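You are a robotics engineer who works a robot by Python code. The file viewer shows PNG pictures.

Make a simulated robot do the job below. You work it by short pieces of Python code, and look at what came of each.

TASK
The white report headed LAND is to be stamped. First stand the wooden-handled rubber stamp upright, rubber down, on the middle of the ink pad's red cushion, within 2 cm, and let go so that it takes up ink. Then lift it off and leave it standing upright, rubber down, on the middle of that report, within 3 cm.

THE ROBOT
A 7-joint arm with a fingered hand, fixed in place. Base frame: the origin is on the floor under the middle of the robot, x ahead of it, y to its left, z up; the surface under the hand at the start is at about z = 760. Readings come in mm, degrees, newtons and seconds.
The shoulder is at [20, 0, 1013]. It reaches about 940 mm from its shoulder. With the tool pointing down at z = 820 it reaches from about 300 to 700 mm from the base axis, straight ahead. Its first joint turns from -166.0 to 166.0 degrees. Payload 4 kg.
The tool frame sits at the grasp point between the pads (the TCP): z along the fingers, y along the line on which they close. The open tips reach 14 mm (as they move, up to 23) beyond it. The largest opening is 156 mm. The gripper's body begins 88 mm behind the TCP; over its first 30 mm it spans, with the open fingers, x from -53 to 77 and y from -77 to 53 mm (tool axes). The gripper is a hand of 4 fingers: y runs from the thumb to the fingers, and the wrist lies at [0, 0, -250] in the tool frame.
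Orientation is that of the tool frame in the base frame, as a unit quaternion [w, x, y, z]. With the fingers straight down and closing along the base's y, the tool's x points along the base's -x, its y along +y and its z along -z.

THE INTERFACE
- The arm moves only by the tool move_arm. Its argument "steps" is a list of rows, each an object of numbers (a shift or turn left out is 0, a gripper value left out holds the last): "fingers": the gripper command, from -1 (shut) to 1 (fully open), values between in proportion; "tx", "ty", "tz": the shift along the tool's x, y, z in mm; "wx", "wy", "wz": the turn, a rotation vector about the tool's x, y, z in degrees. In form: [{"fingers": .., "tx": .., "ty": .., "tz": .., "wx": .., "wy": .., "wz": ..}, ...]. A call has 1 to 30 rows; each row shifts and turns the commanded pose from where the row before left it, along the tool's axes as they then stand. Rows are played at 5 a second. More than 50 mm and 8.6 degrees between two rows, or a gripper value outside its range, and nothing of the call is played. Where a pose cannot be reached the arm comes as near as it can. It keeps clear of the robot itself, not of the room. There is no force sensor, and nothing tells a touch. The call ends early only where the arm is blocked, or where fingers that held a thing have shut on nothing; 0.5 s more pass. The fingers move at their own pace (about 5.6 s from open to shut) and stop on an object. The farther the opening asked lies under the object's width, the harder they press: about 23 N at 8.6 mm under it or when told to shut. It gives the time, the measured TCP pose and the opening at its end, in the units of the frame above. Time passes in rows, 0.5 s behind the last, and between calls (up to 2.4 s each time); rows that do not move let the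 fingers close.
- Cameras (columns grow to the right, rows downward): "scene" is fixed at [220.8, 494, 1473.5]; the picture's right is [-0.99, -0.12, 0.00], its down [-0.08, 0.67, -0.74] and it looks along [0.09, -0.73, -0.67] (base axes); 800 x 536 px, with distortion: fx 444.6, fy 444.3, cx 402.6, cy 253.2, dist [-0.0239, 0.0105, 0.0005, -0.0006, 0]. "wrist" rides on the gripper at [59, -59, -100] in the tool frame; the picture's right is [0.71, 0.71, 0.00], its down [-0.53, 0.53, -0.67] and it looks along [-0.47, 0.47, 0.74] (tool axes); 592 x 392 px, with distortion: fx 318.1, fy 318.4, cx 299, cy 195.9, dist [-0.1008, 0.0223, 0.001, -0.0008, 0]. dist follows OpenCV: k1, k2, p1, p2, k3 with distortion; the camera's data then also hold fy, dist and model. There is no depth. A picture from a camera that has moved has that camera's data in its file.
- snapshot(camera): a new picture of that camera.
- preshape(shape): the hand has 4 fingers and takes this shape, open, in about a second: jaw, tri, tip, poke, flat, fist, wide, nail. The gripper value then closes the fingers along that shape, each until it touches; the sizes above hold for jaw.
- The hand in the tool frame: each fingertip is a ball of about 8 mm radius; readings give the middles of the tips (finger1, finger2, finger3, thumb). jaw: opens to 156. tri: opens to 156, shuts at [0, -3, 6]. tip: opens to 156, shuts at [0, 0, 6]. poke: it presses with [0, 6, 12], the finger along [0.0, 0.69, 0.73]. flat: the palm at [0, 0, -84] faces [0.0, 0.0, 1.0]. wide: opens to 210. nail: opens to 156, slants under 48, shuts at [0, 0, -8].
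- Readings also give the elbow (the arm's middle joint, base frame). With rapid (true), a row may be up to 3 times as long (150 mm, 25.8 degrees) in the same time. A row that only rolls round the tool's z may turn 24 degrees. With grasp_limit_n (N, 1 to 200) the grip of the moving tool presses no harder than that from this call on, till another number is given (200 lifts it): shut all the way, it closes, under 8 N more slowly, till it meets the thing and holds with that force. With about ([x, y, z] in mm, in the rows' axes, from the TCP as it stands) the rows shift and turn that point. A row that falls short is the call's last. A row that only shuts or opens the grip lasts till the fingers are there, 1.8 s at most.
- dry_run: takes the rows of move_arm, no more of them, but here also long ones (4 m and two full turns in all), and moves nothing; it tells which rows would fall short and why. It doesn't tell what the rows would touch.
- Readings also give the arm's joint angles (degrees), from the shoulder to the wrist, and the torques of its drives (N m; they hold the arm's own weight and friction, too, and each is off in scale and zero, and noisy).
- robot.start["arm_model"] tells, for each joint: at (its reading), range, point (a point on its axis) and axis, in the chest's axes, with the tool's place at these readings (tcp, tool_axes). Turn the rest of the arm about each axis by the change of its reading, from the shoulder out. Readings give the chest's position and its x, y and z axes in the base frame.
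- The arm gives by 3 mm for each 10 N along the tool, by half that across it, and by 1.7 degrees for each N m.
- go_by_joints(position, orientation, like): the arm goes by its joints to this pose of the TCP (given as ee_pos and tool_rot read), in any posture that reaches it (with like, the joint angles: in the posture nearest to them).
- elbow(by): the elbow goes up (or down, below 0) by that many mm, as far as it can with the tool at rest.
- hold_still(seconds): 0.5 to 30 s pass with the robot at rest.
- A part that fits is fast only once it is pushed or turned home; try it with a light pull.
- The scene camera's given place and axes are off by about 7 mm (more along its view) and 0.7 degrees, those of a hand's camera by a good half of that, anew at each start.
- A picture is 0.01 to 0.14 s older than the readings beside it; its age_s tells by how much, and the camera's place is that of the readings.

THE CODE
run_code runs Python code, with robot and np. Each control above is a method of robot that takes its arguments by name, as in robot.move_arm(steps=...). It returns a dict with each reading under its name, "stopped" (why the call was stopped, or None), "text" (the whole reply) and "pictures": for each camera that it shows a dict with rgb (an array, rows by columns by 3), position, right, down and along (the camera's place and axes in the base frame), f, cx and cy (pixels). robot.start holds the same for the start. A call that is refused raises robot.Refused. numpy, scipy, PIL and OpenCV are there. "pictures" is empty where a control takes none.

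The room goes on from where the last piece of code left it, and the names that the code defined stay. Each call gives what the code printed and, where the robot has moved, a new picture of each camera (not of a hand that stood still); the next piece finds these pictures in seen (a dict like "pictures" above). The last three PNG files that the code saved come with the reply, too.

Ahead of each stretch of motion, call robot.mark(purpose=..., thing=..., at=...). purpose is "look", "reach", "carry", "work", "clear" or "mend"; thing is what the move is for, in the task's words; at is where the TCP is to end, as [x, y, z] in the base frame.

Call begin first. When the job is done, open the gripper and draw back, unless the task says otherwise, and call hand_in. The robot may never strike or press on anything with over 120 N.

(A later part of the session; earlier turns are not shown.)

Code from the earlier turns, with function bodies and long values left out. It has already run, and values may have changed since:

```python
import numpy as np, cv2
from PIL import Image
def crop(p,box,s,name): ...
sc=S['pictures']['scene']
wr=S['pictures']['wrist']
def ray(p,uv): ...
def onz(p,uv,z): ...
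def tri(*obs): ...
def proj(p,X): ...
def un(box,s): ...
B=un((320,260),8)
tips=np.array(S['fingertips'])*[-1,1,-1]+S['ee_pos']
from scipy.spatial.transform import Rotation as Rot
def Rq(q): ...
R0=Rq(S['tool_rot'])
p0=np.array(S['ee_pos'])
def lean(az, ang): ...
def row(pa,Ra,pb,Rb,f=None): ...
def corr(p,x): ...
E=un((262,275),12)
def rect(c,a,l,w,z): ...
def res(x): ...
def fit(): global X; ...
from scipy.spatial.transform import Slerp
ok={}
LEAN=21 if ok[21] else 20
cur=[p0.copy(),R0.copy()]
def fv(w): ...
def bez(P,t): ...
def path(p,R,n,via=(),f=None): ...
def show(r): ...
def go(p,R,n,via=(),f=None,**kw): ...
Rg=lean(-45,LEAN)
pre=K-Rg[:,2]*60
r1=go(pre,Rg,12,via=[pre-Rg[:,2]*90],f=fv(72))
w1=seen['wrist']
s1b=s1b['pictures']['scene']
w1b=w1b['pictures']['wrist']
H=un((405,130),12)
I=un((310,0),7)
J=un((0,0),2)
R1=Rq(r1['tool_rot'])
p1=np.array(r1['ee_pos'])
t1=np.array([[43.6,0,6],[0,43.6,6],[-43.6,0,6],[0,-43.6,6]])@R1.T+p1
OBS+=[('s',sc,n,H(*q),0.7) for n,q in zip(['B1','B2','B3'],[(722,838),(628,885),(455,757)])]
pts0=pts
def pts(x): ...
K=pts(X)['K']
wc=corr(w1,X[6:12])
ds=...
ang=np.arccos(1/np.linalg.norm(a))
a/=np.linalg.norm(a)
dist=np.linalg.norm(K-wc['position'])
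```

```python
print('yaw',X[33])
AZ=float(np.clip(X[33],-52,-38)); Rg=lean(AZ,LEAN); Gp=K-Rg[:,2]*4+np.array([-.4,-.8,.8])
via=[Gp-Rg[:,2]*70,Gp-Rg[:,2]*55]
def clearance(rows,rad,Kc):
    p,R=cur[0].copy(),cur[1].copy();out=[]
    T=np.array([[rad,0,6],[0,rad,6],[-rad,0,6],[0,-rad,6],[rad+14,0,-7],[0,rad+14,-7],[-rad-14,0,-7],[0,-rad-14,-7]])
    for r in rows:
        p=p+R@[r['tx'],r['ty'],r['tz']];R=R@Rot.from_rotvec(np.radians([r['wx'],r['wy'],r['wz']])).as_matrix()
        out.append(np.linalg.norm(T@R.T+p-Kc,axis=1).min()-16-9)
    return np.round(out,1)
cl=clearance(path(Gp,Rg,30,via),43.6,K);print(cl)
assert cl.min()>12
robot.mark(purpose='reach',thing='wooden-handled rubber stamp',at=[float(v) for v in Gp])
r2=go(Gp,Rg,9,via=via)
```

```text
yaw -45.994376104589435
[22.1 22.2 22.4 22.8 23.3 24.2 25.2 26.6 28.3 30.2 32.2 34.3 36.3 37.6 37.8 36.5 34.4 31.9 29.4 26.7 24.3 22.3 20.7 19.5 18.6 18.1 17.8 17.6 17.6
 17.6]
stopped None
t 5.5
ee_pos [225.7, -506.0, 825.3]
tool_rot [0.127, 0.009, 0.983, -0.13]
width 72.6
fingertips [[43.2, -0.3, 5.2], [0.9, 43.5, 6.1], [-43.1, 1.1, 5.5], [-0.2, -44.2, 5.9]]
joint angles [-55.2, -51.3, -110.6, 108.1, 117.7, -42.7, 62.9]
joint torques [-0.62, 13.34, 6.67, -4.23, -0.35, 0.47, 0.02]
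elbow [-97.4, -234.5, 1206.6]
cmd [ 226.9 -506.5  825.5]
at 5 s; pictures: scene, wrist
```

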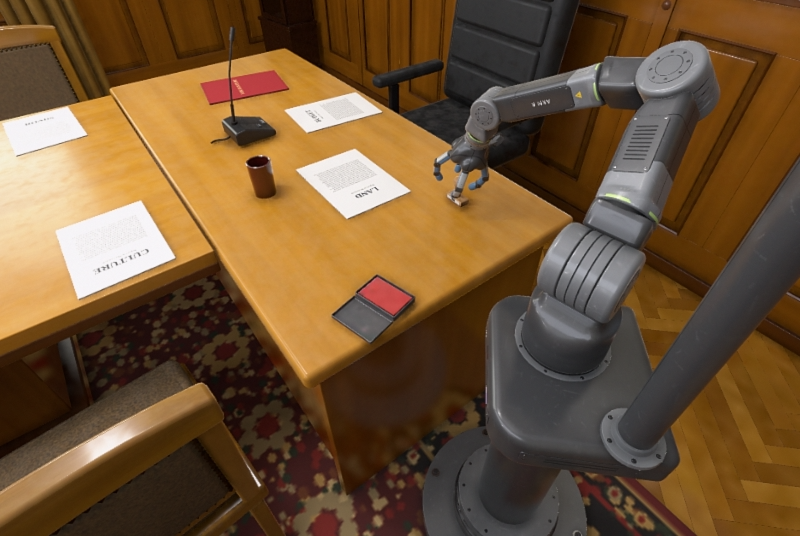

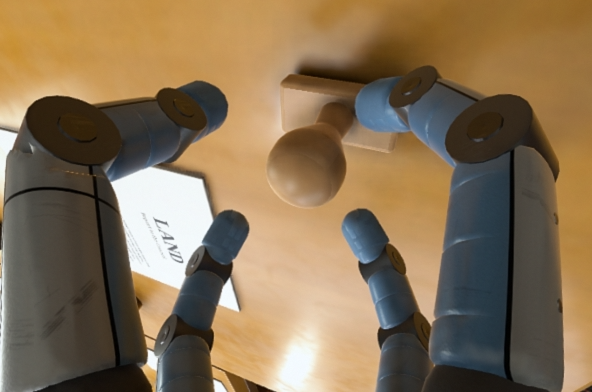

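```python
w2=seen['wrist'];s2=seen['scene'];R2=Rq(r2['tool_rot']);p2=np.array(r2['ee_pos'])
wc=corr(w2,X[6:12]);P=pts(X)
for n in ('K','B0','B1','B2','B3','p0','p1'): print(n,proj(wc,P[n]),(proj(wc,P[n])-[250,60]+.5)*6)
print('cam in tool',R2.T@(w2['position']-p2))
crop(w2,(250,60,410,220),6,'a.png');crop(w2,(170,160,270,320),6,'b.png');crop(s2,(420,135,505,220),12,'c.png')
```

```text
K [[290.56156705 179.77923894]] [[246.3694023  721.67543365]]
B0 [[269.48527098  94.87379295]] [[119.91162587 212.24275772]]
B1 [[385.51105712 113.51779669]] [[816.0663427  324.10678016]]
B2 [[376.94869972 161.43324183]] [[764.69219832 611.59945096]]
B3 [[272.6357993  140.33517659]] [[138.81479583 485.01105951]]
p0 [[201.00393391 178.28597047]] [[-290.97639653  712.71582281]]
p1 [[238.82125754 311.80175086]] [[ -64.07245478 1513.81050515]]
cam in tool [ 58.66732056 -57.9119835  -99.38595306]
at 5 s; pictures: a.png, b.png, c.png
```

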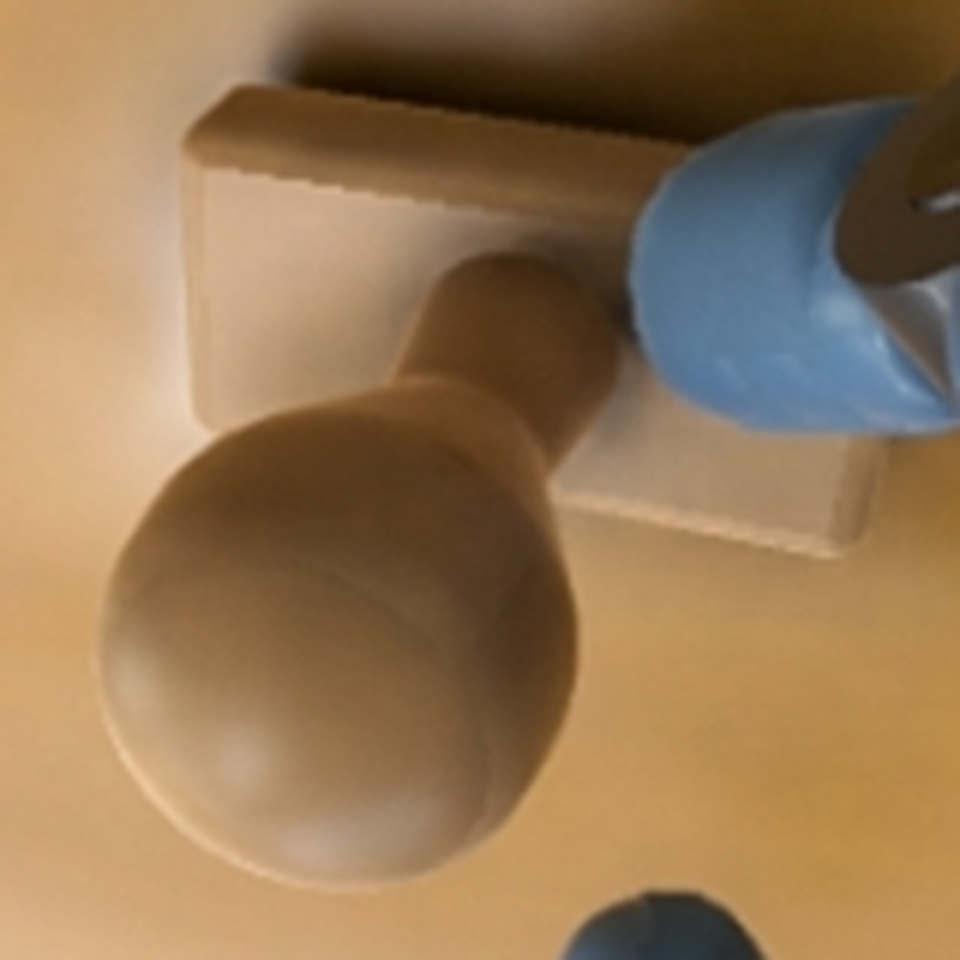

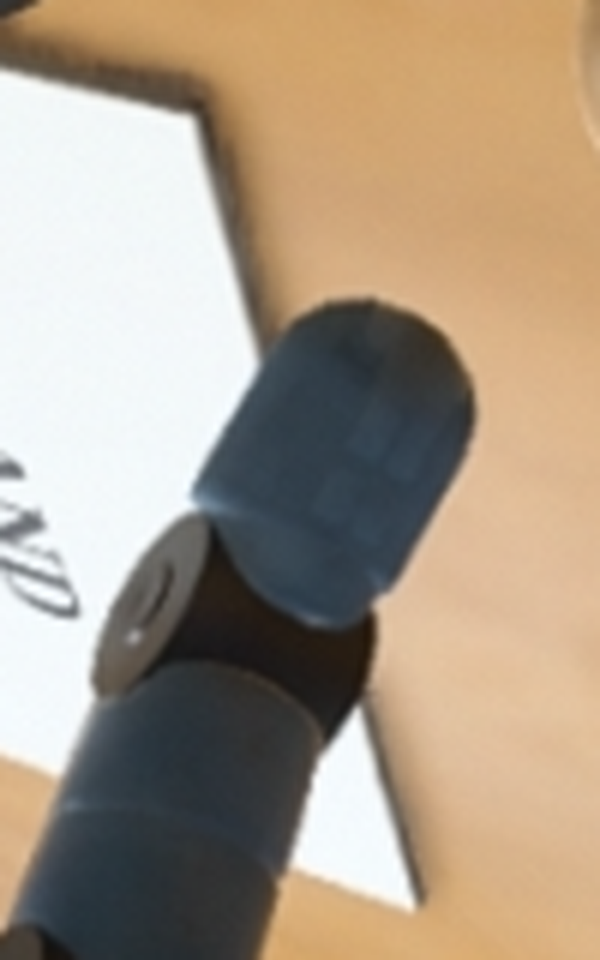

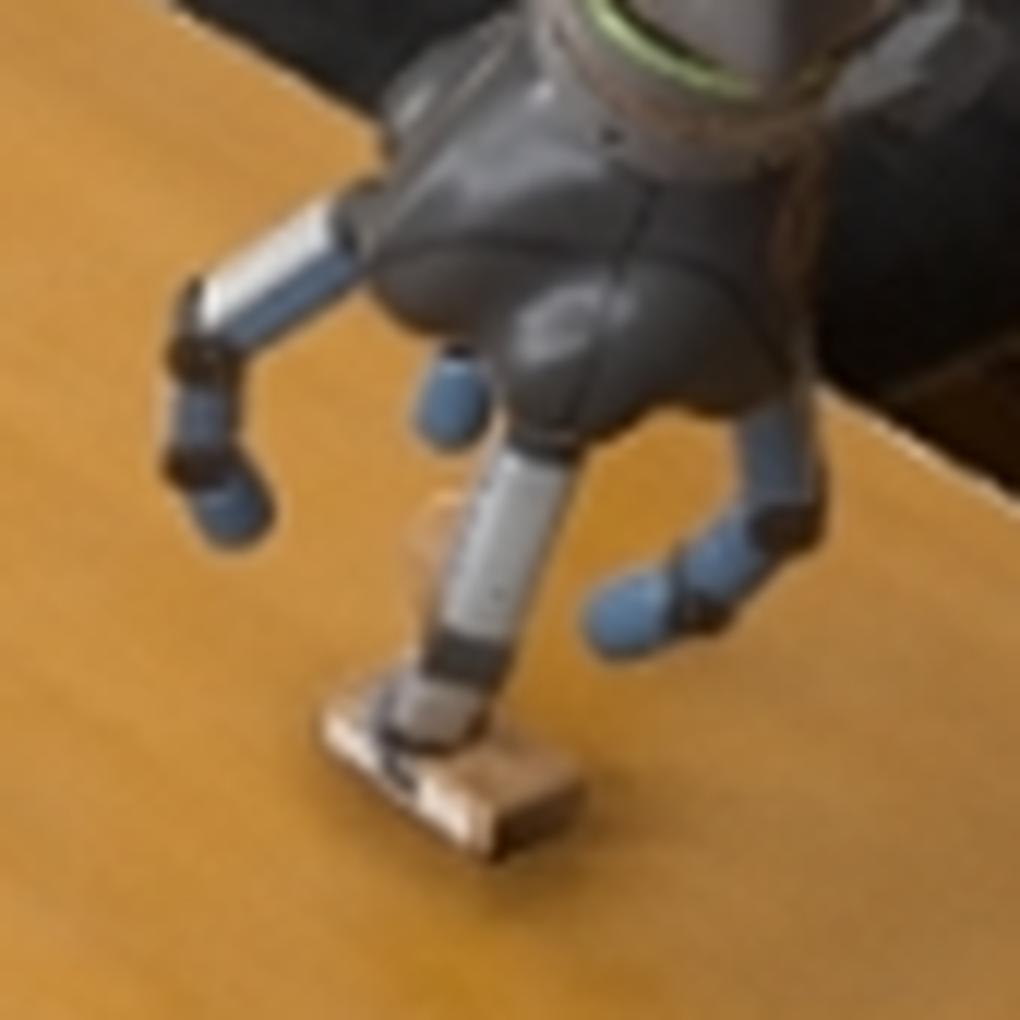

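```python
L=un((250,60),6);M=un((170,160),6);N=un((420,135),12)
w2b=robot.snapshot(camera='wrist')['pictures']['wrist']
def sh(a,b,box):
    g=lambda p:cv2.cvtColor(p['rgb'],cv2.COLOR_RGB2GRAY).astype(np.float32)[box[1]:box[3],box[0]:box[2]]
    return cv2.findTransformECC(g(a),g(b),np.eye(2,3,dtype=np.float32),cv2.MOTION_TRANSLATION)[1][:,2]
print(list(r2['pictures']),sh(w2,w2b,(260,65,350,215)))
if 'wrist' in r2['pictures']: print(sh(r2['pictures']['wrist'],w2b,(260,65,350,215)), sh(r1['pictures']['wrist'],w1b,(320,0,450,64)),sh(w1,w1b,(320,0,450,64)))
def tcp_from(w,R): return w['position']-R@np.array([58.7,-58.7,-100.])
p2c=tcp_from(w2,R2);print('tcp',p2c,tcp_from(w1,R1),tcp_from(wr,R0))
TT=np.array([[43.6,0,6],[0,43.6,6],[-43.6,0,6],[0,-43.6,6]])
t2=TT@R2.T+p2c; t1n=TT@R1.T+tcp_from(w1,R1); t0n=np.array([[86,0,6],[0,86,6],[-86,0,6],[0,-86,6]])@R0.T+tcp_from(wr,R0)
def rep(n):
    if isinstance(n,str): return n
    for a,b in zip(np.r_[tips,t1],np.r_[t0n,t1n]):
        if np.allclose(a,n): return b
    return n
OBS=[(c,p,rep(n),uv,s) for c,p,n,uv,s in OBS]
OBS+=[('s',sc,t2[0],N(622,620),.7),('s',sc,t2[2],N(233,510),.7),('s',sc,t2[3],N(452,412),.7)]
OBS+=[('w',w2,'p0',M(197,113),.6),('w',w2,'p1',M(418,910),.6)]
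OBS+=[('w',w2,'K2',L(338,648),1)]+[('w',w2,n,L(*q),1.2) for n,q in [('C0',(180,150)),('C2',(858,560)),('C3',(192,428))]]
OBS+=[('s',sc,n,N(*q),0.7) for n,q in zip(['C1','C2','C3'],[(590,775),(497,820),(322,700)])]
pts1=pts
def pts(x):
    P=pts1(x)
    if len(x)>34:
        r=rect(x[34:36],x[36],*x[27:30]);P.update(C0=r[0],C1=r[1],C2=r[2],C3=r[3]);P['K2']=np.array([x[34],x[35],x[30]])
    return P
x0=np.r_[X[:34],221,-508,-46];fit()
K=pts(X)['K2'];print(X[31:],K,'in tool',R2.T@(K-p2c))
def sphere(wc,uvs,dia=31.7):
    ds=np.array([ray(wc,q)[1] for q in uvs]);a=np.linalg.lstsq(ds,np.ones(len(ds)),rcond=None)[0];ang=np.arccos(1/np.linalg.norm(a));a/=np.linalg.norm(a)
    return wc['position']+a*dia/2/np.sin(ang)
print(sphere(corr(w2,X[6:12]),[L(*q) for q in [(100,650),(135,775),(230,862),(340,890),(460,858),(545,760),(578,640),(150,505),(250,422)]]))
```

```text
[] [-0.00259389 -0.0005372 ]
tcp [ 225.92357777 -505.39669812  824.53506117] [ 273.87587234 -483.376534    879.45440951] [   7.  -478.3 1003.2]
scene [-4.5 -1.2 -6.  -0.4 -0.8 -0.3] [3.7 3.4 3.3 0.2 0.2 0.1]
wrist [ 2.2  0.5  0.8  0.2 -0.1  0.4] [0.5 0.5 0.9 0.1 0.1 0.1]
paper [ 528.3 -564.5  -45.6  299.   208.   762.1] [1.4 1.1 0.1 1.8 1.  0.9]
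pad [ 353.9 -127.2  -31.1   98.8   62.1  771.8] [1.3 1.4 0.5 0.9 1.1 1.4]
stamp [ 291.1 -496.8  -45.2   60.5   27.3  774.8  820.1] [1.  0.9 0.9 0.6 0.6 0.9 0.8]
cost 16.44326756876515 129
[-0.  -0.1 -0.4 -0.3  0.6 -0.5  0.6 -0.6  0.1 -0.3  0.2 -0.1 -0.2  0.6  0.4  0.2 -0.3 -0.3 -0.1  0.2 -0.2  0.5 -0.2 -0.1  0.1  0.  -0.   0.   0.
  0.  -0.3  0.2 -0.1  0.1  0.3 -0.3 -0.3 -0.4  0.4 -0.2 -0.6  1.  -0.1 -0.2 -0.8  0.   0.1  0.1  0.1  0.1  0.2 -0.2 -0.1  0.7  0.9  0.5  0.  -0.4
 -1.  -0.5  0.6 -0.7 -0.3  0.8 -0.2 -0.  -0.  -0.4 -0.6 -0.1  0.6  0.8  0.3 -0.6  0.7  0.4  0.9 -0.1 -0.5  0.3  0.4  0.3  0.3  0.3  0.  -0.1  0.2
 -0.4  0.4 -1.   0.2 -0.7 -0.7  0.2  0.9  0.3  0.   1.4 -1.2 -0.3 -0.3  0.4  0.1  0.5  0.2 -0.6 -0.4 -0.8  0.6  0.3 -0.5  0.1 -0.2 -0.1 -0.5 -0.8
 -0.9 -0.2 -0.7 -0.8 -1.6 -0.7  0.7  0.2  0.2  0.6 -0.2  1.4  0. ]
[ 228.66307698 -506.50996621  -45.99587012  219.20296405 -506.87592309  -45.70453952] [ 219.20296405 -506.87592309  820.14222056] in tool [ 7.63304287 -0.6566422   2.82086537]
[ 219.0967879  -506.96791824  820.24483766]
at 5 s; pictures: none, as the robot has not moved
```

```python
h=robot.hold_still(seconds=0.5);print(h['t'])
w2c=robot.snapshot(camera='wrist')['pictures']['wrist']
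d=sh(w2,w2c,(260,65,350,215));print('shift px',d)
if np.linalg.norm(d)<1.0:
    Gp=cur[0]+(K-R2[:,2]*4-p2c)
    robot.mark(purpose='reach',thing='wooden-handled rubber stamp',at=[float(v) for v in Gp])
    rows=path(Gp,cur[1],2,f=-1)+[{'fingers':-1}]*6
    r3=robot.move_arm(steps=rows,grasp_limit_n=12);cur[0]=Gp.copy();show(r3);print(cur[0])
```

```text
6.0
shift px [-0.25321972 -0.34404886]
stopped None
t 8.1
ee_pos [218.3, -505.9, 825.7]
tool_rot [0.127, 0.01, 0.983, -0.13]
width 26.9
fingertips [[21.6, 0.1, 5.9], [0.1, 21.2, 6.4], [-20.5, -0.7, 5.7], [0.3, -21.5, 6.6]]
joint angles [-54.1, -51.2, -110.3, 108.7, 117.7, -42.6, 62.3]
joint torques [-0.98, 12.71, 7.27, -4.05, -0.31, 0.5, 0.07]
elbow [-102.2, -233.6, 1206.9]
[ 219.19310497 -506.98577779  824.80355256]
at 8 s; pictures: scene, wrist
```

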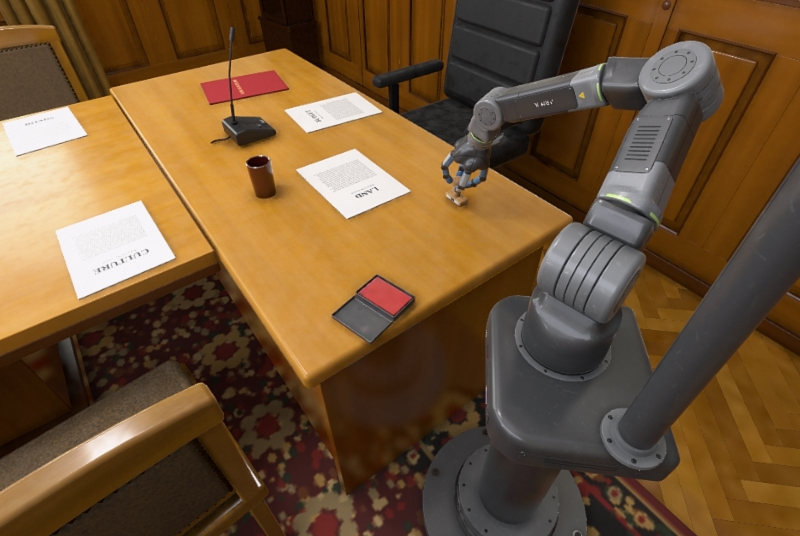

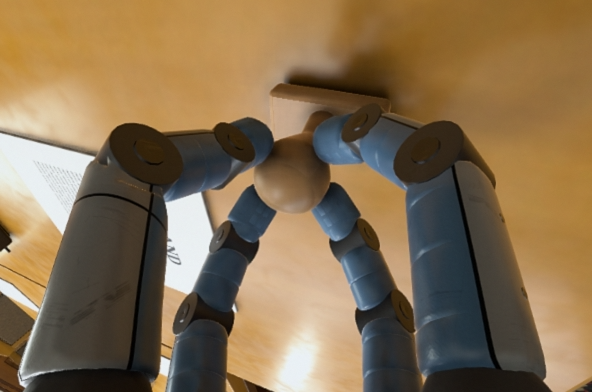

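```python
w3=seen['wrist'];s3=seen['scene'];R3=Rq(r3['tool_rot']);p3c=tcp_from(w3,R3);print(p3c)
def overlay(p,cam,Xs,box,s,name):
    im=np.array(Image.fromarray(p['rgb']).crop(box).resize(((box[2]-box[0])*s,(box[3]-box[1])*s),Image.LANCZOS))
    for q in (proj(cam,np.array(Xs))-box[:2]+.5)*s-.5: cv2.circle(im,(int(round(q[0])),int(round(q[1]))),4,(0,255,0),1)
    Image.fromarray(im).save(name)
P=pts(X);scc=corr(sc,X[:6])
ST=np.array([P[n] for n in('K2','C0','C1','C2','C3')])
overlay(w3,corr(w3,X[6:12]),ST,(240,65,400,225),6,'a.png')
overlay(s3,scc,ST,(420,135,505,220),12,'b.png')
overlay(s3,scc,[P[n] for n in('c0','c1','c2','c3')],(320,260,430,350),8,'c.png')
```

```text
[ 218.5103112  -506.73930488  824.7651263 ]
at 8 s; pictures: a.png, b.png, c.png
```

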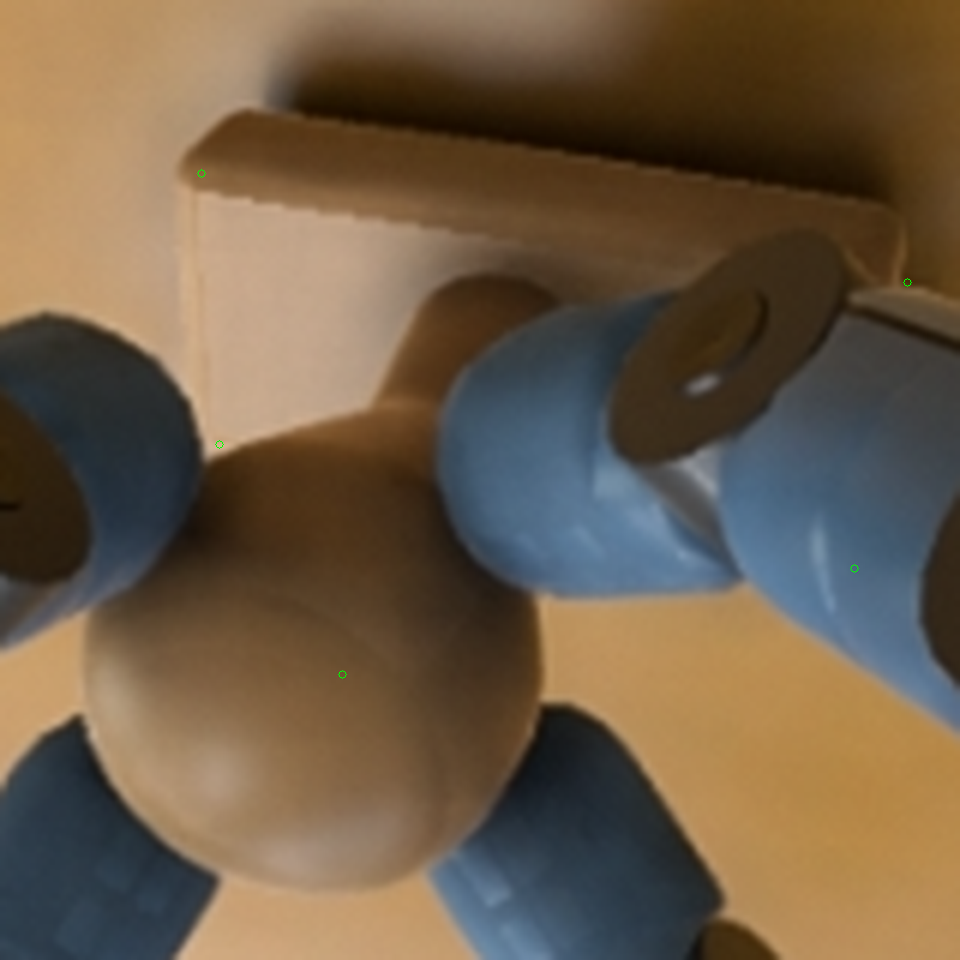

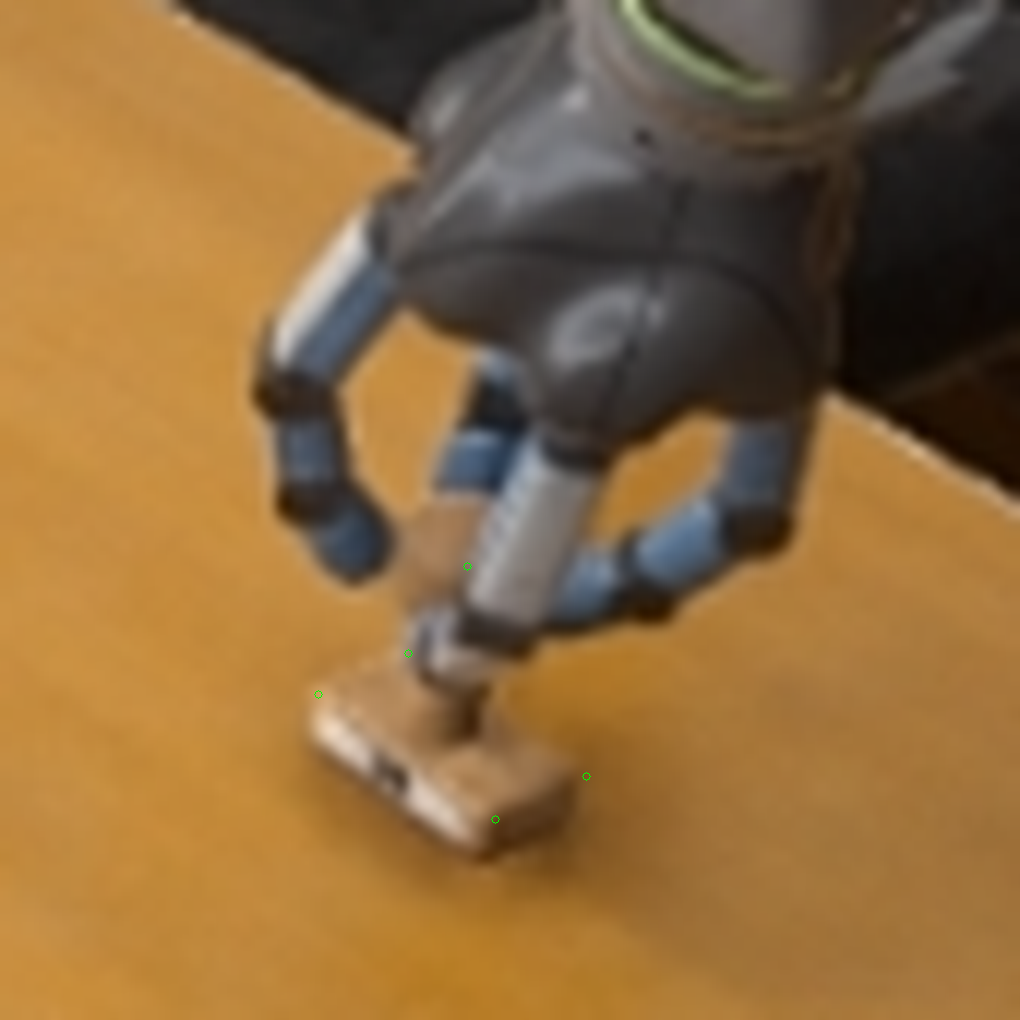

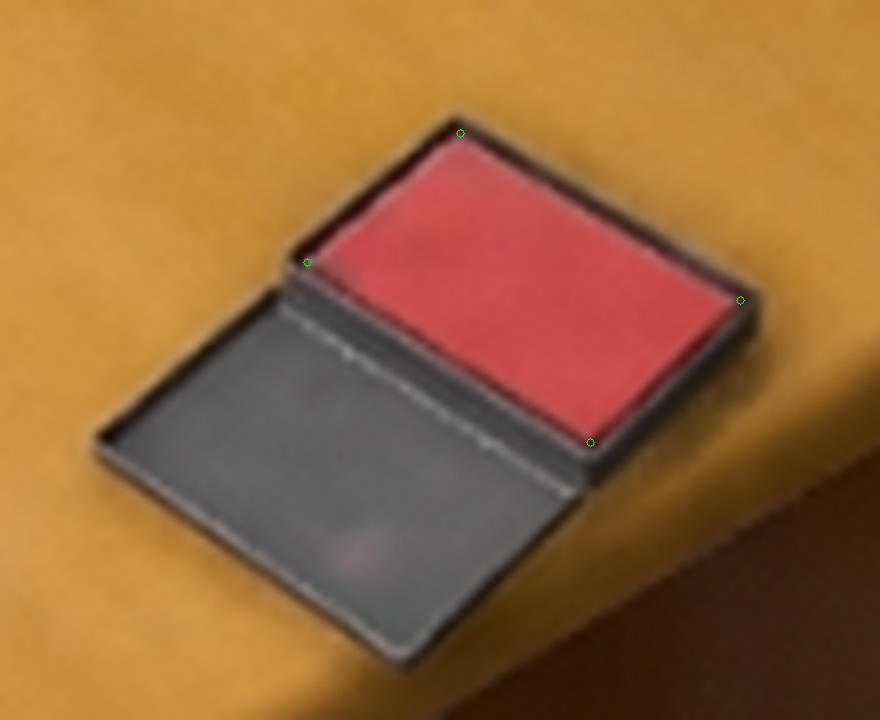

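```python
zg=cur[0][2]; Rp=lean(-31.5,LEAN); Hp=np.array([352.5,-126.4,zg+13+18])
via=[cur[0]+[0,0,75],cur[0]+[10,10,90],Hp+[15,-40,50],Hp+[0,0,35]]
t=robot.dry_run(steps=path(Hp,Rp,17,via))['text'];print(t)
if 'every row' in t:
    robot.mark(purpose='carry',thing="rubber stamp to the ink pad's red cushion",at=[float(v) for v in Hp])
    r4=go(Hp,Rp,17,via)
```

```text
every row is in reach
fingertips at the last pose, as now bent (base frame): [[334.0, -132.0, 844.0], [351.0, -106.0, 844.0], [375.0, -120.0, 855.0], [359.0, -147.0, 855.0]]
stopped None
t 12.0
ee_pos [351.8, -126.2, 855.3]
tool_rot [0.141, -0.114, 0.977, -0.113]
width 29.4
fingertips [[19.2, 0.7, 6.4], [0.3, 19.1, 5.8], [-20.8, 0.1, 5.7], [0.4, -21.0, 4.9]]
joint angles [-49.2, -14.6, -63.1, 145.4, 135.9, -27.4, 98.4]
joint torques [-0.79, -0.2, 1.27, -5.66, -0.24, 0.35, -0.05]
elbow [0.7, -72.2, 1331.9]
cmd [ 352.5 -126.4  855.8]
at 12 s; pictures: scene, wrist
```

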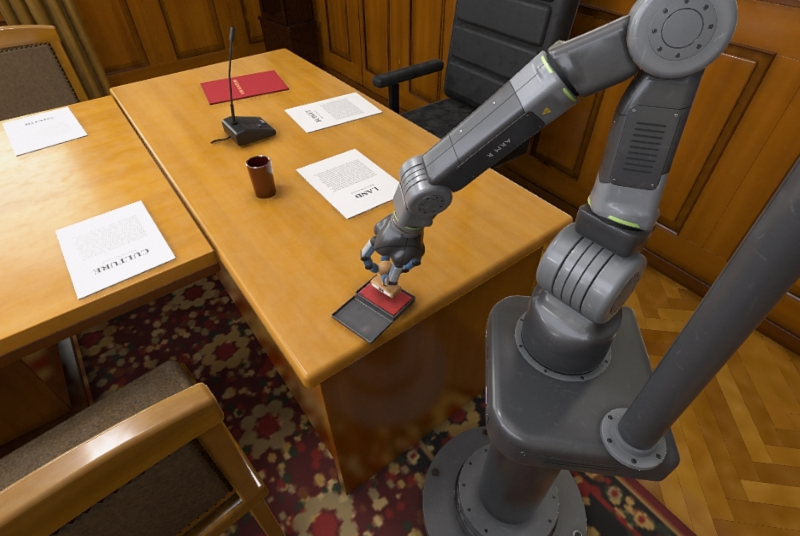

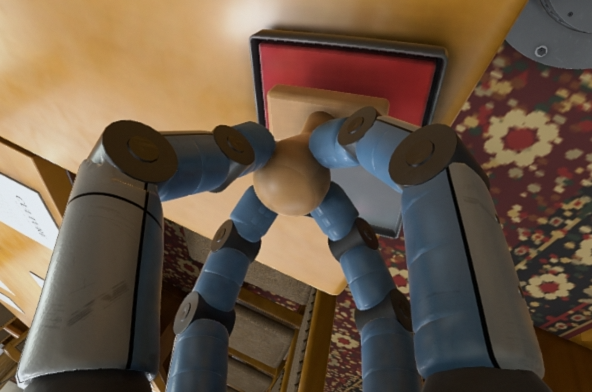

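```python
w4=seen['wrist'];s4=seen['scene'];R4=Rq(r4['tool_rot']);p4c=tcp_from(w4,R4);print(p4c)
STt=(ST+[1.2,-1.2,0]-p3c)@R3
ST4=STt@R4.T+p4c;print(ST4)
CC=np.array([P[n] for n in('c0','c1','c2','c3')])
overlay(w4,corr(w4,X[6:12]),np.r_[ST4,CC],(240,20,460,240),5,'a.png')
overlay(w4,corr(w4,X[6:12]),ST4,(240,65,400,225),6,'b.png')
overlay(s4,scc,np.r_[ST4,CC],(325,240,430,345),10,'c.png')
```

```text
[ 352.36016167 -125.44268463  855.14105032]
[[ 354.51345119 -126.26569403  850.51223402]
 [ 373.14976935 -153.64911597  805.12248165]
 [ 321.44108343 -122.27584566  805.26078793]
 [ 335.61951253  -98.90708669  805.21411641]
 [ 387.32819844 -130.280357    805.07581013]]
at 12 s; pictures: a.png, b.png, c.png
```

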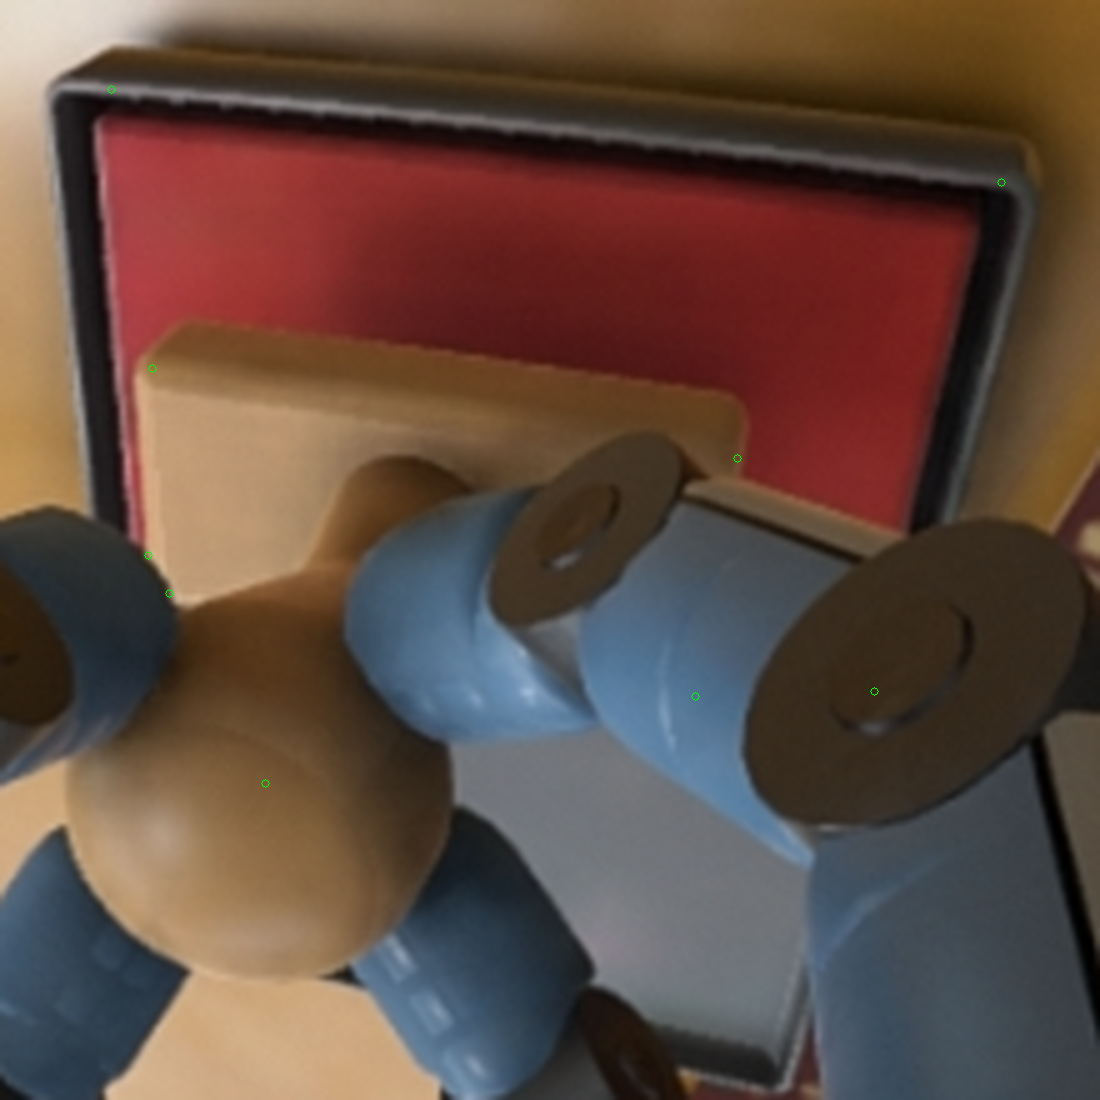

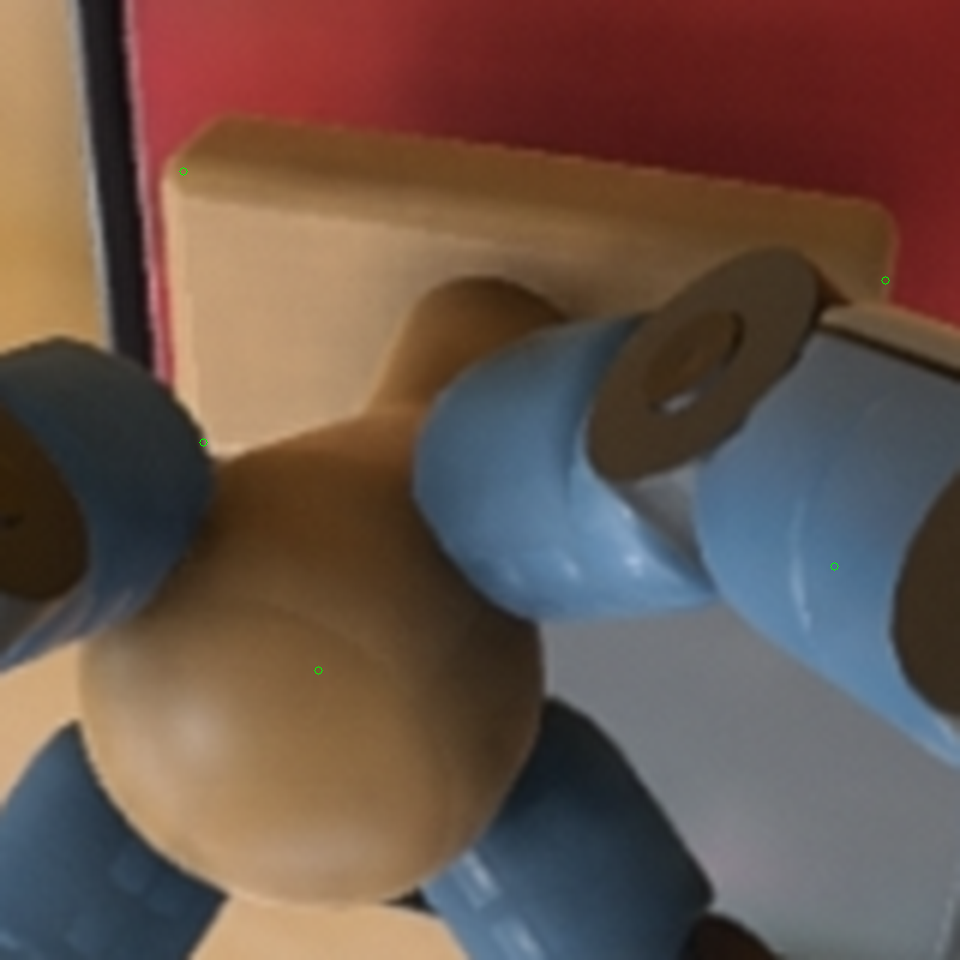

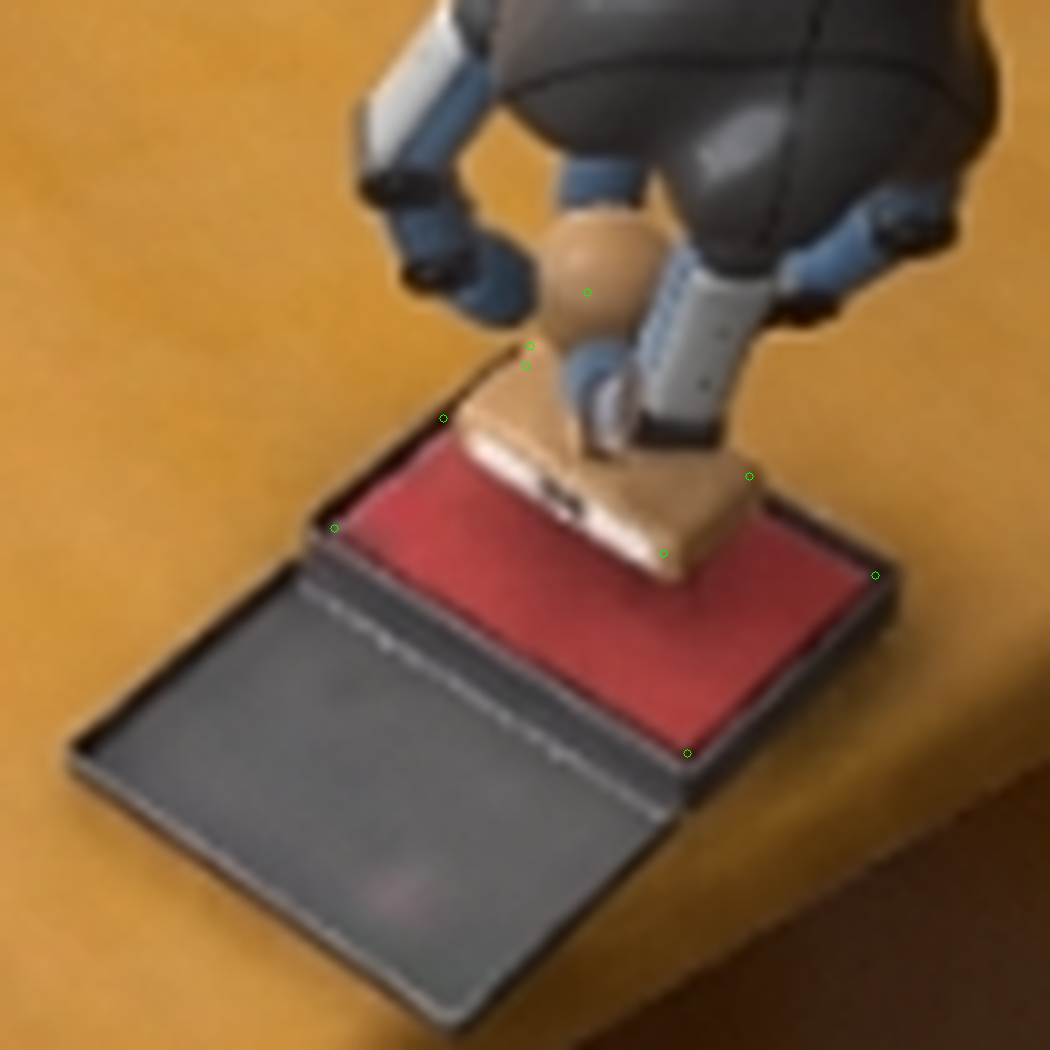

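```python
O=un((240,20),5);Q=un((325,240),10)
OBS+=[('w',w4,'c0',O(97,113),.8),('w',w4,'c1',O(982,205),.8)]
K4=sphere(corr(w4,X[6:12]),[un((240,65),6)(*q) for q in [(80,680),(115,795),(210,880),(320,903),(430,875),(520,775),(545,670),(260,452)]]);print('K4',K4)
OBS+=[('s',sc,K4,Q(606,275),1.0)]
x0=X.copy();fit();P=pts(X);scc=corr(sc,X[:6]);w4c=corr(w4,X[6:12]);wrc=corr(wr,X[6:12])
print('rim c1',tri((w4c,O(1035,190)),(scc,B(760,296)),(wrc,E(760,160))))
print('rim c0',tri((w4c,O(48,85)),(scc,B(457,116)),(wrc,E(103,258))))
print('foot c1',tri((w4c,O(1040,138)),(scc,B(760,332)),(wrc,E(748,98))))
print('foot c0',tri((w4c,O(108,45)),(wrc,E(113,188))))
```

```text
K4 [ 354.13331037 -126.6042243   851.79881161]
scene [-9.9 -1.1 -9.4 -0.4 -0.6 -0.2] [2.8 2.9 2.9 0.2 0.1 0.1]
wrist [ 2.3  0.2  0.7  0.1 -0.1  0.5] [0.5 0.5 0.8 0.1 0.1 0.1]
paper [ 528.7 -564.2  -45.7  298.5  208.9  762. ] [1.4 0.9 0.1 1.7 0.9 0.9]
pad [ 356.3 -125.6  -31.    99.3   61.9  771.9] [0.7 0.7 0.3 0.7 1.  1.2]
stamp [ 291.8 -496.7  -45.3   60.6   27.4  774.4  819.8] [0.9 0.8 0.9 0.5 0.6 0.8 0.8]
cost 19.619451987188352 135
[-0.5 -0.2 -0.4 -0.4  0.6 -0.5  0.3 -0.6  0.2 -0.3  0.1 -0.3 -0.1  0.5  0.5  0.3 -0.3 -0.   0.   0.3  0.   0.5  0.3 -0.1 -0.6  0.1 -0.2  0.4 -0.2
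 -0.  -0.4  0.5  0.1 -0.   0.2 -0.3 -0.6 -0.4  0.3 -0.1 -0.7  1.  -0.  -0.2 -0.8 -0.   0.1 -0.   0.2  0.1  0.2 -0.3 -0.2  0.6  0.8  0.5 -0.1 -0.4
 -0.7 -0.7  1.1 -0.8  0.   0.7 -0.4 -0.  -0.1 -0.5 -0.6 -0.1  0.5  0.9  0.1 -0.8  0.3  0.5  0.7 -0.1 -0.5  0.5  0.6  0.3  0.2  0.3 -0.1 -0.   0.3
 -0.5  0.6 -1.   0.3 -0.7 -0.6 -0.   1.2  0.2  0.1  1.2 -1.1 -0.2 -0.1  0.1  0.2  0.6  0.2 -0.6 -0.6 -0.8  0.6  0.3 -0.4  0.1 -0.2 -0.1 -0.5 -0.8
  0.5 -0.3  0.1 -0.  -0.5  0.8 -2.  -0.2 -1.2 -0.9 -1.2 -0.5  0.8  0.1  0.2  0.2 -0.3  1.7  0. ]
rim c1 (array([ 291.9, -126.8,  772.3]), [1.0, 1.2, 1.6])
rim c0 (array([ 384.7, -183.3,  773.1]), [1.4, 0.7, 0.8])
foot c1 (array([ 291.9, -127.2,  759.3]), [0.3, 0.2, 0.2])
foot c0 (array([ 383.5, -183.5,  760.1]), [0.6, 0.6])
at 12 s; pictures: none, as the robot has not moved
```

```python
Dp=cur[0]+[2.1,0.9,-20.2]
robot.mark(purpose='carry',thing="rubber stamp onto the ink pad's red cushion",at=[float(v) for v in Dp])
r5=go(Dp,Rp,5)
w5=robot.snapshot(camera='wrist')['pictures']['wrist'];s5=robot.snapshot(camera='scene')['pictures']['scene']
R5=Rq(r5['tool_rot']);p5c=tcp_from(w5,R5);print(p5c,'stamp shift in hand px',sh(w4,w5,(262,145,310,205)))
CC=np.array([P[n] for n in('c0','c1','c2','c3')])
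overlay(w5,corr(w5,X[6:12]),np.r_[STt@R5.T+p5c,CC],(230,20,460,240),5,'a.png')
overlay(s5,scc,CC,(325,240,430,345),10,'c.png')
```

```text
stopped None
t 13.5
ee_pos [355.5, -125.0, 838.0]
tool_rot [0.141, -0.114, 0.977, -0.113]
width 29.6
fingertips [[19.2, 0.7, 6.4], [0.1, 18.6, 5.0], [-20.8, 0.1, 5.7], [-0.6, -22.4, 4.9]]
joint angles [-54.8, -8.2, -70.1, 145.7, 140.9, -21.0, 95.0]
joint torques [-1.14, -0.09, 0.39, -3.8, -0.02, 0.34, -0.03]
elbow [27.9, -49.4, 1339.0]
cmd [ 354.6 -125.5  835.6]
[ 354.76016167 -125.54268463  837.14105032] stamp shift in hand px [-1.2286983   0.13792773]
at 13 s; pictures: scene, wrist, a.png, c.png
```

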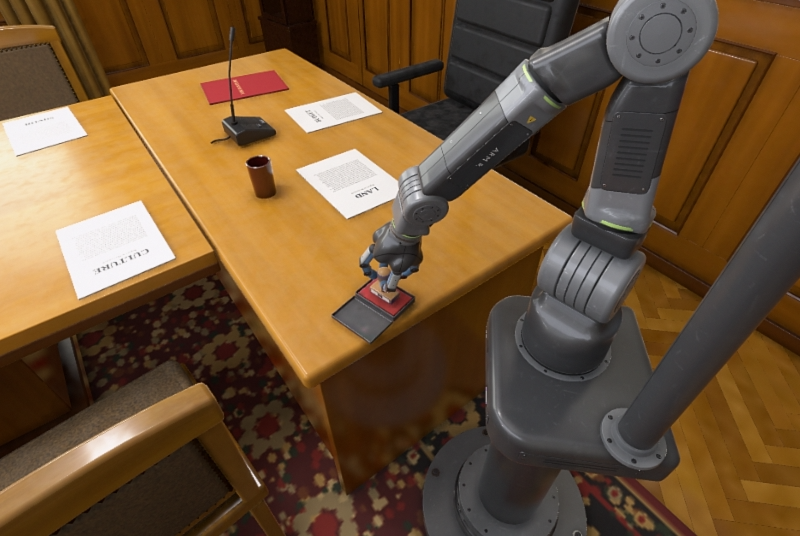

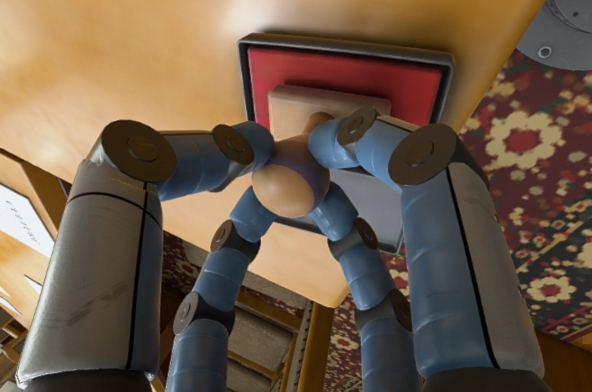

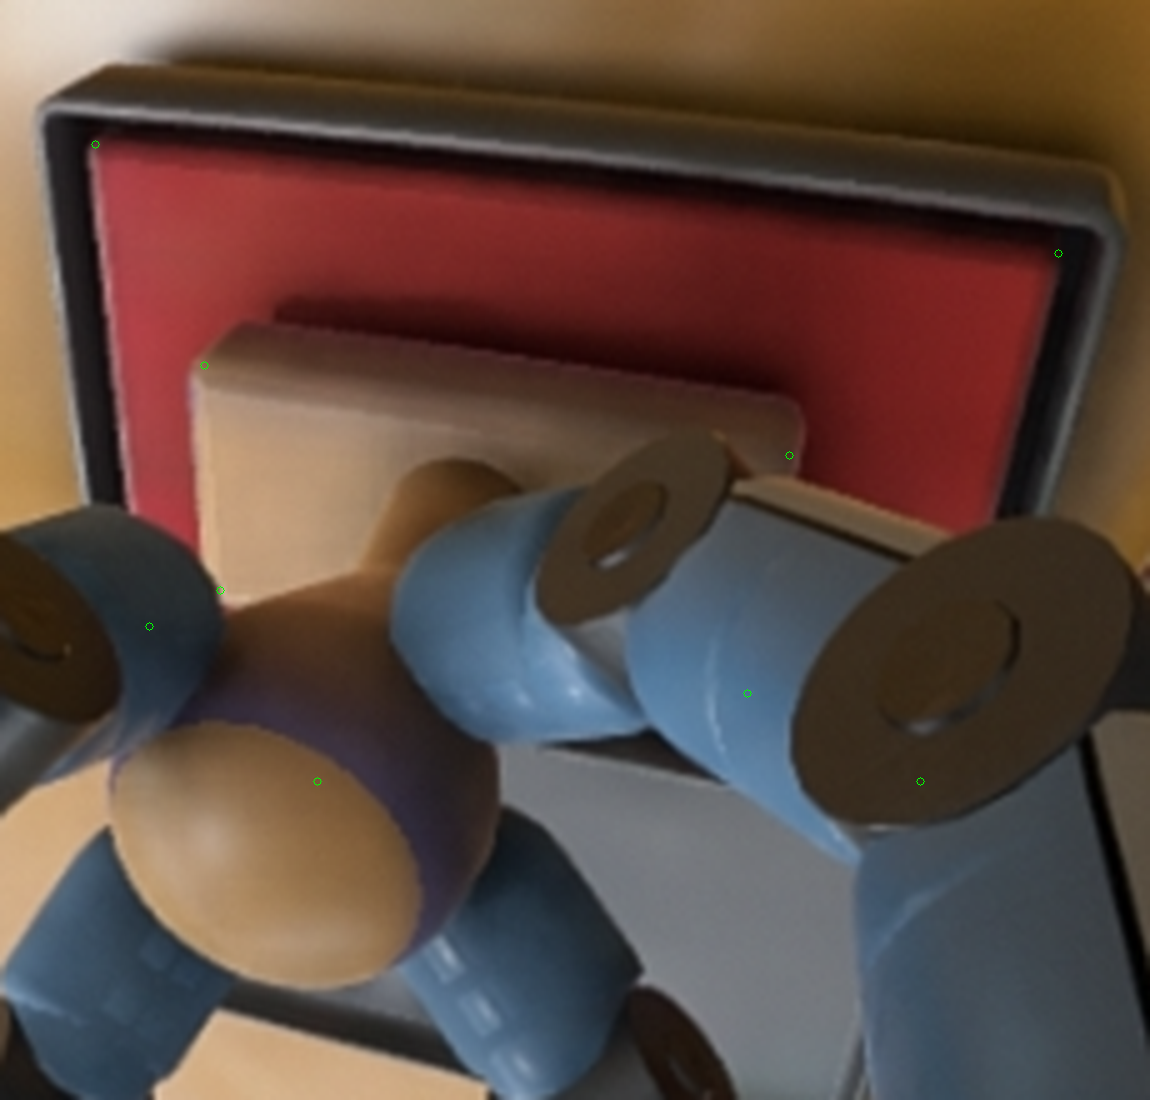

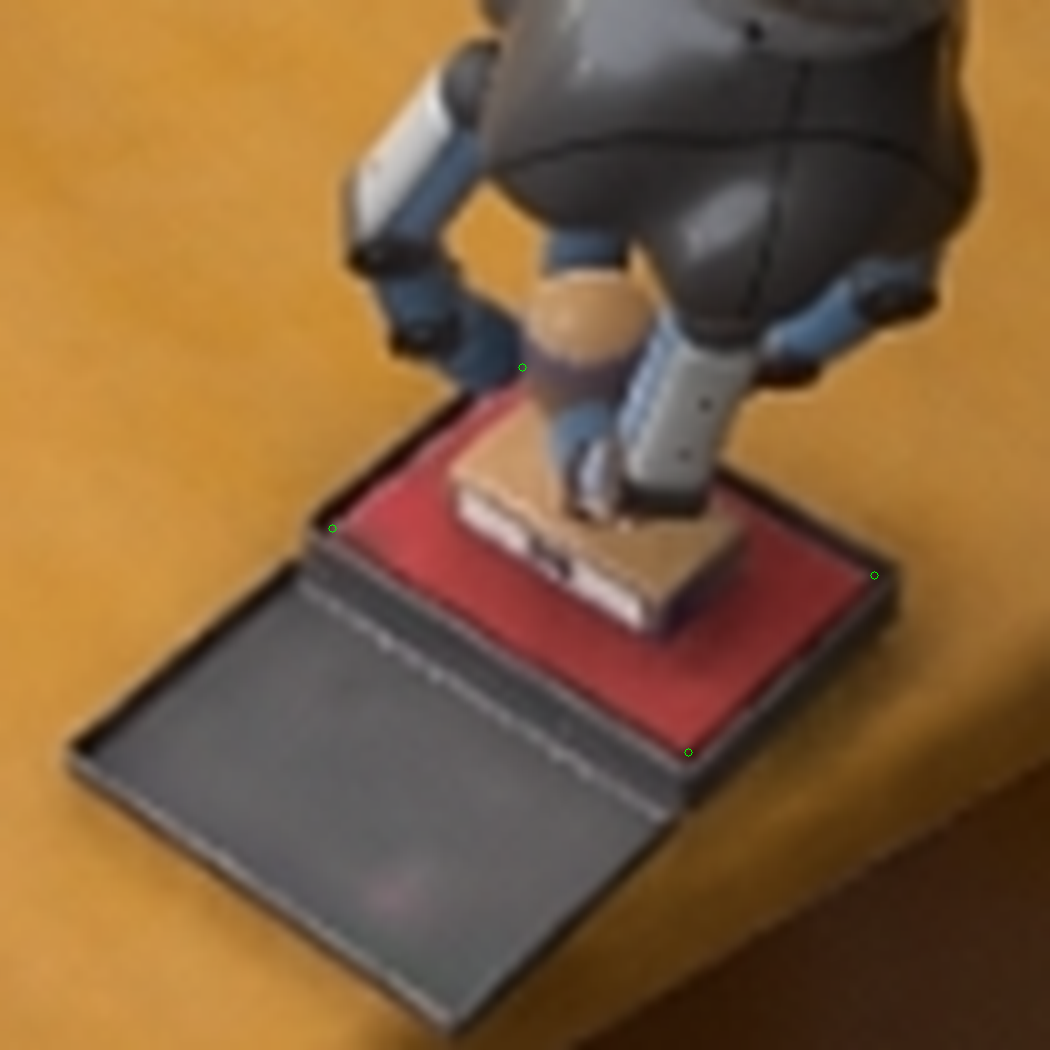

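```python
robot.mark(purpose='clear',thing="rubber stamp, let go on the ink pad to take up ink",at=[float(v) for v in cur[0]])
r6=robot.move_arm(steps=[{'fingers':fv(72)}]);show(r6)
r6=robot.hold_still(seconds=2.0);show(r6)
w6=robot.snapshot(camera='wrist')['pictures']['wrist'];s6=robot.snapshot(camera='scene')['pictures']['scene']
R6=Rq(r6['tool_rot']);p6c=tcp_from(w6,R6);print(p6c)
exp=np.r_[[[X[18],X[19],832.8]],rect(X[18:20],-31.2,X[27],X[28],787.4)]
overlay(w6,corr(w6,X[6:12]),exp,(240,65,400,225),6,'a.png')
overlay(s6,scc,np.r_[exp,CC],(325,240,430,345),10,'c.png')
```

```text
stopped None
t 14.9
ee_pos [354.1, -124.2, 833.9]
tool_rot [0.141, -0.114, 0.977, -0.113]
width 72.4
fingertips [[42.2, 0.3, 5.7], [0.0, 43.1, 5.7], [-43.9, -0.5, 5.8], [0.1, -44.1, 5.3]]
joint angles [-55.3, -7.6, -70.7, 145.9, 141.4, -20.4, 94.6]
joint torques [-0.22, -1.38, 0.75, -5.67, -0.28, 0.26, 0.02]
elbow [31.4, -44.2, 1337.4]
stopped None
t 16.9
ee_pos [354.1, -124.2, 833.9]
tool_rot [0.141, -0.114, 0.977, -0.113]
width 72.5
fingertips [[44.1, 0.0, 5.9], [0.4, 43.7, 5.8], [-43.9, -0.5, 5.8], [0.1, -44.1, 5.3]]
joint angles [-55.3, -7.6, -70.7, 145.9, 141.4, -20.4, 94.6]
joint torques [-0.49, -0.85, 1.09, -5.21, -0.24, 0.27, -0.03]
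elbow [31.4, -44.2, 1337.4]
[ 354.46016167 -124.54268463  835.54105032]
at 17 s; pictures: scene, wrist, a.png, c.png
```

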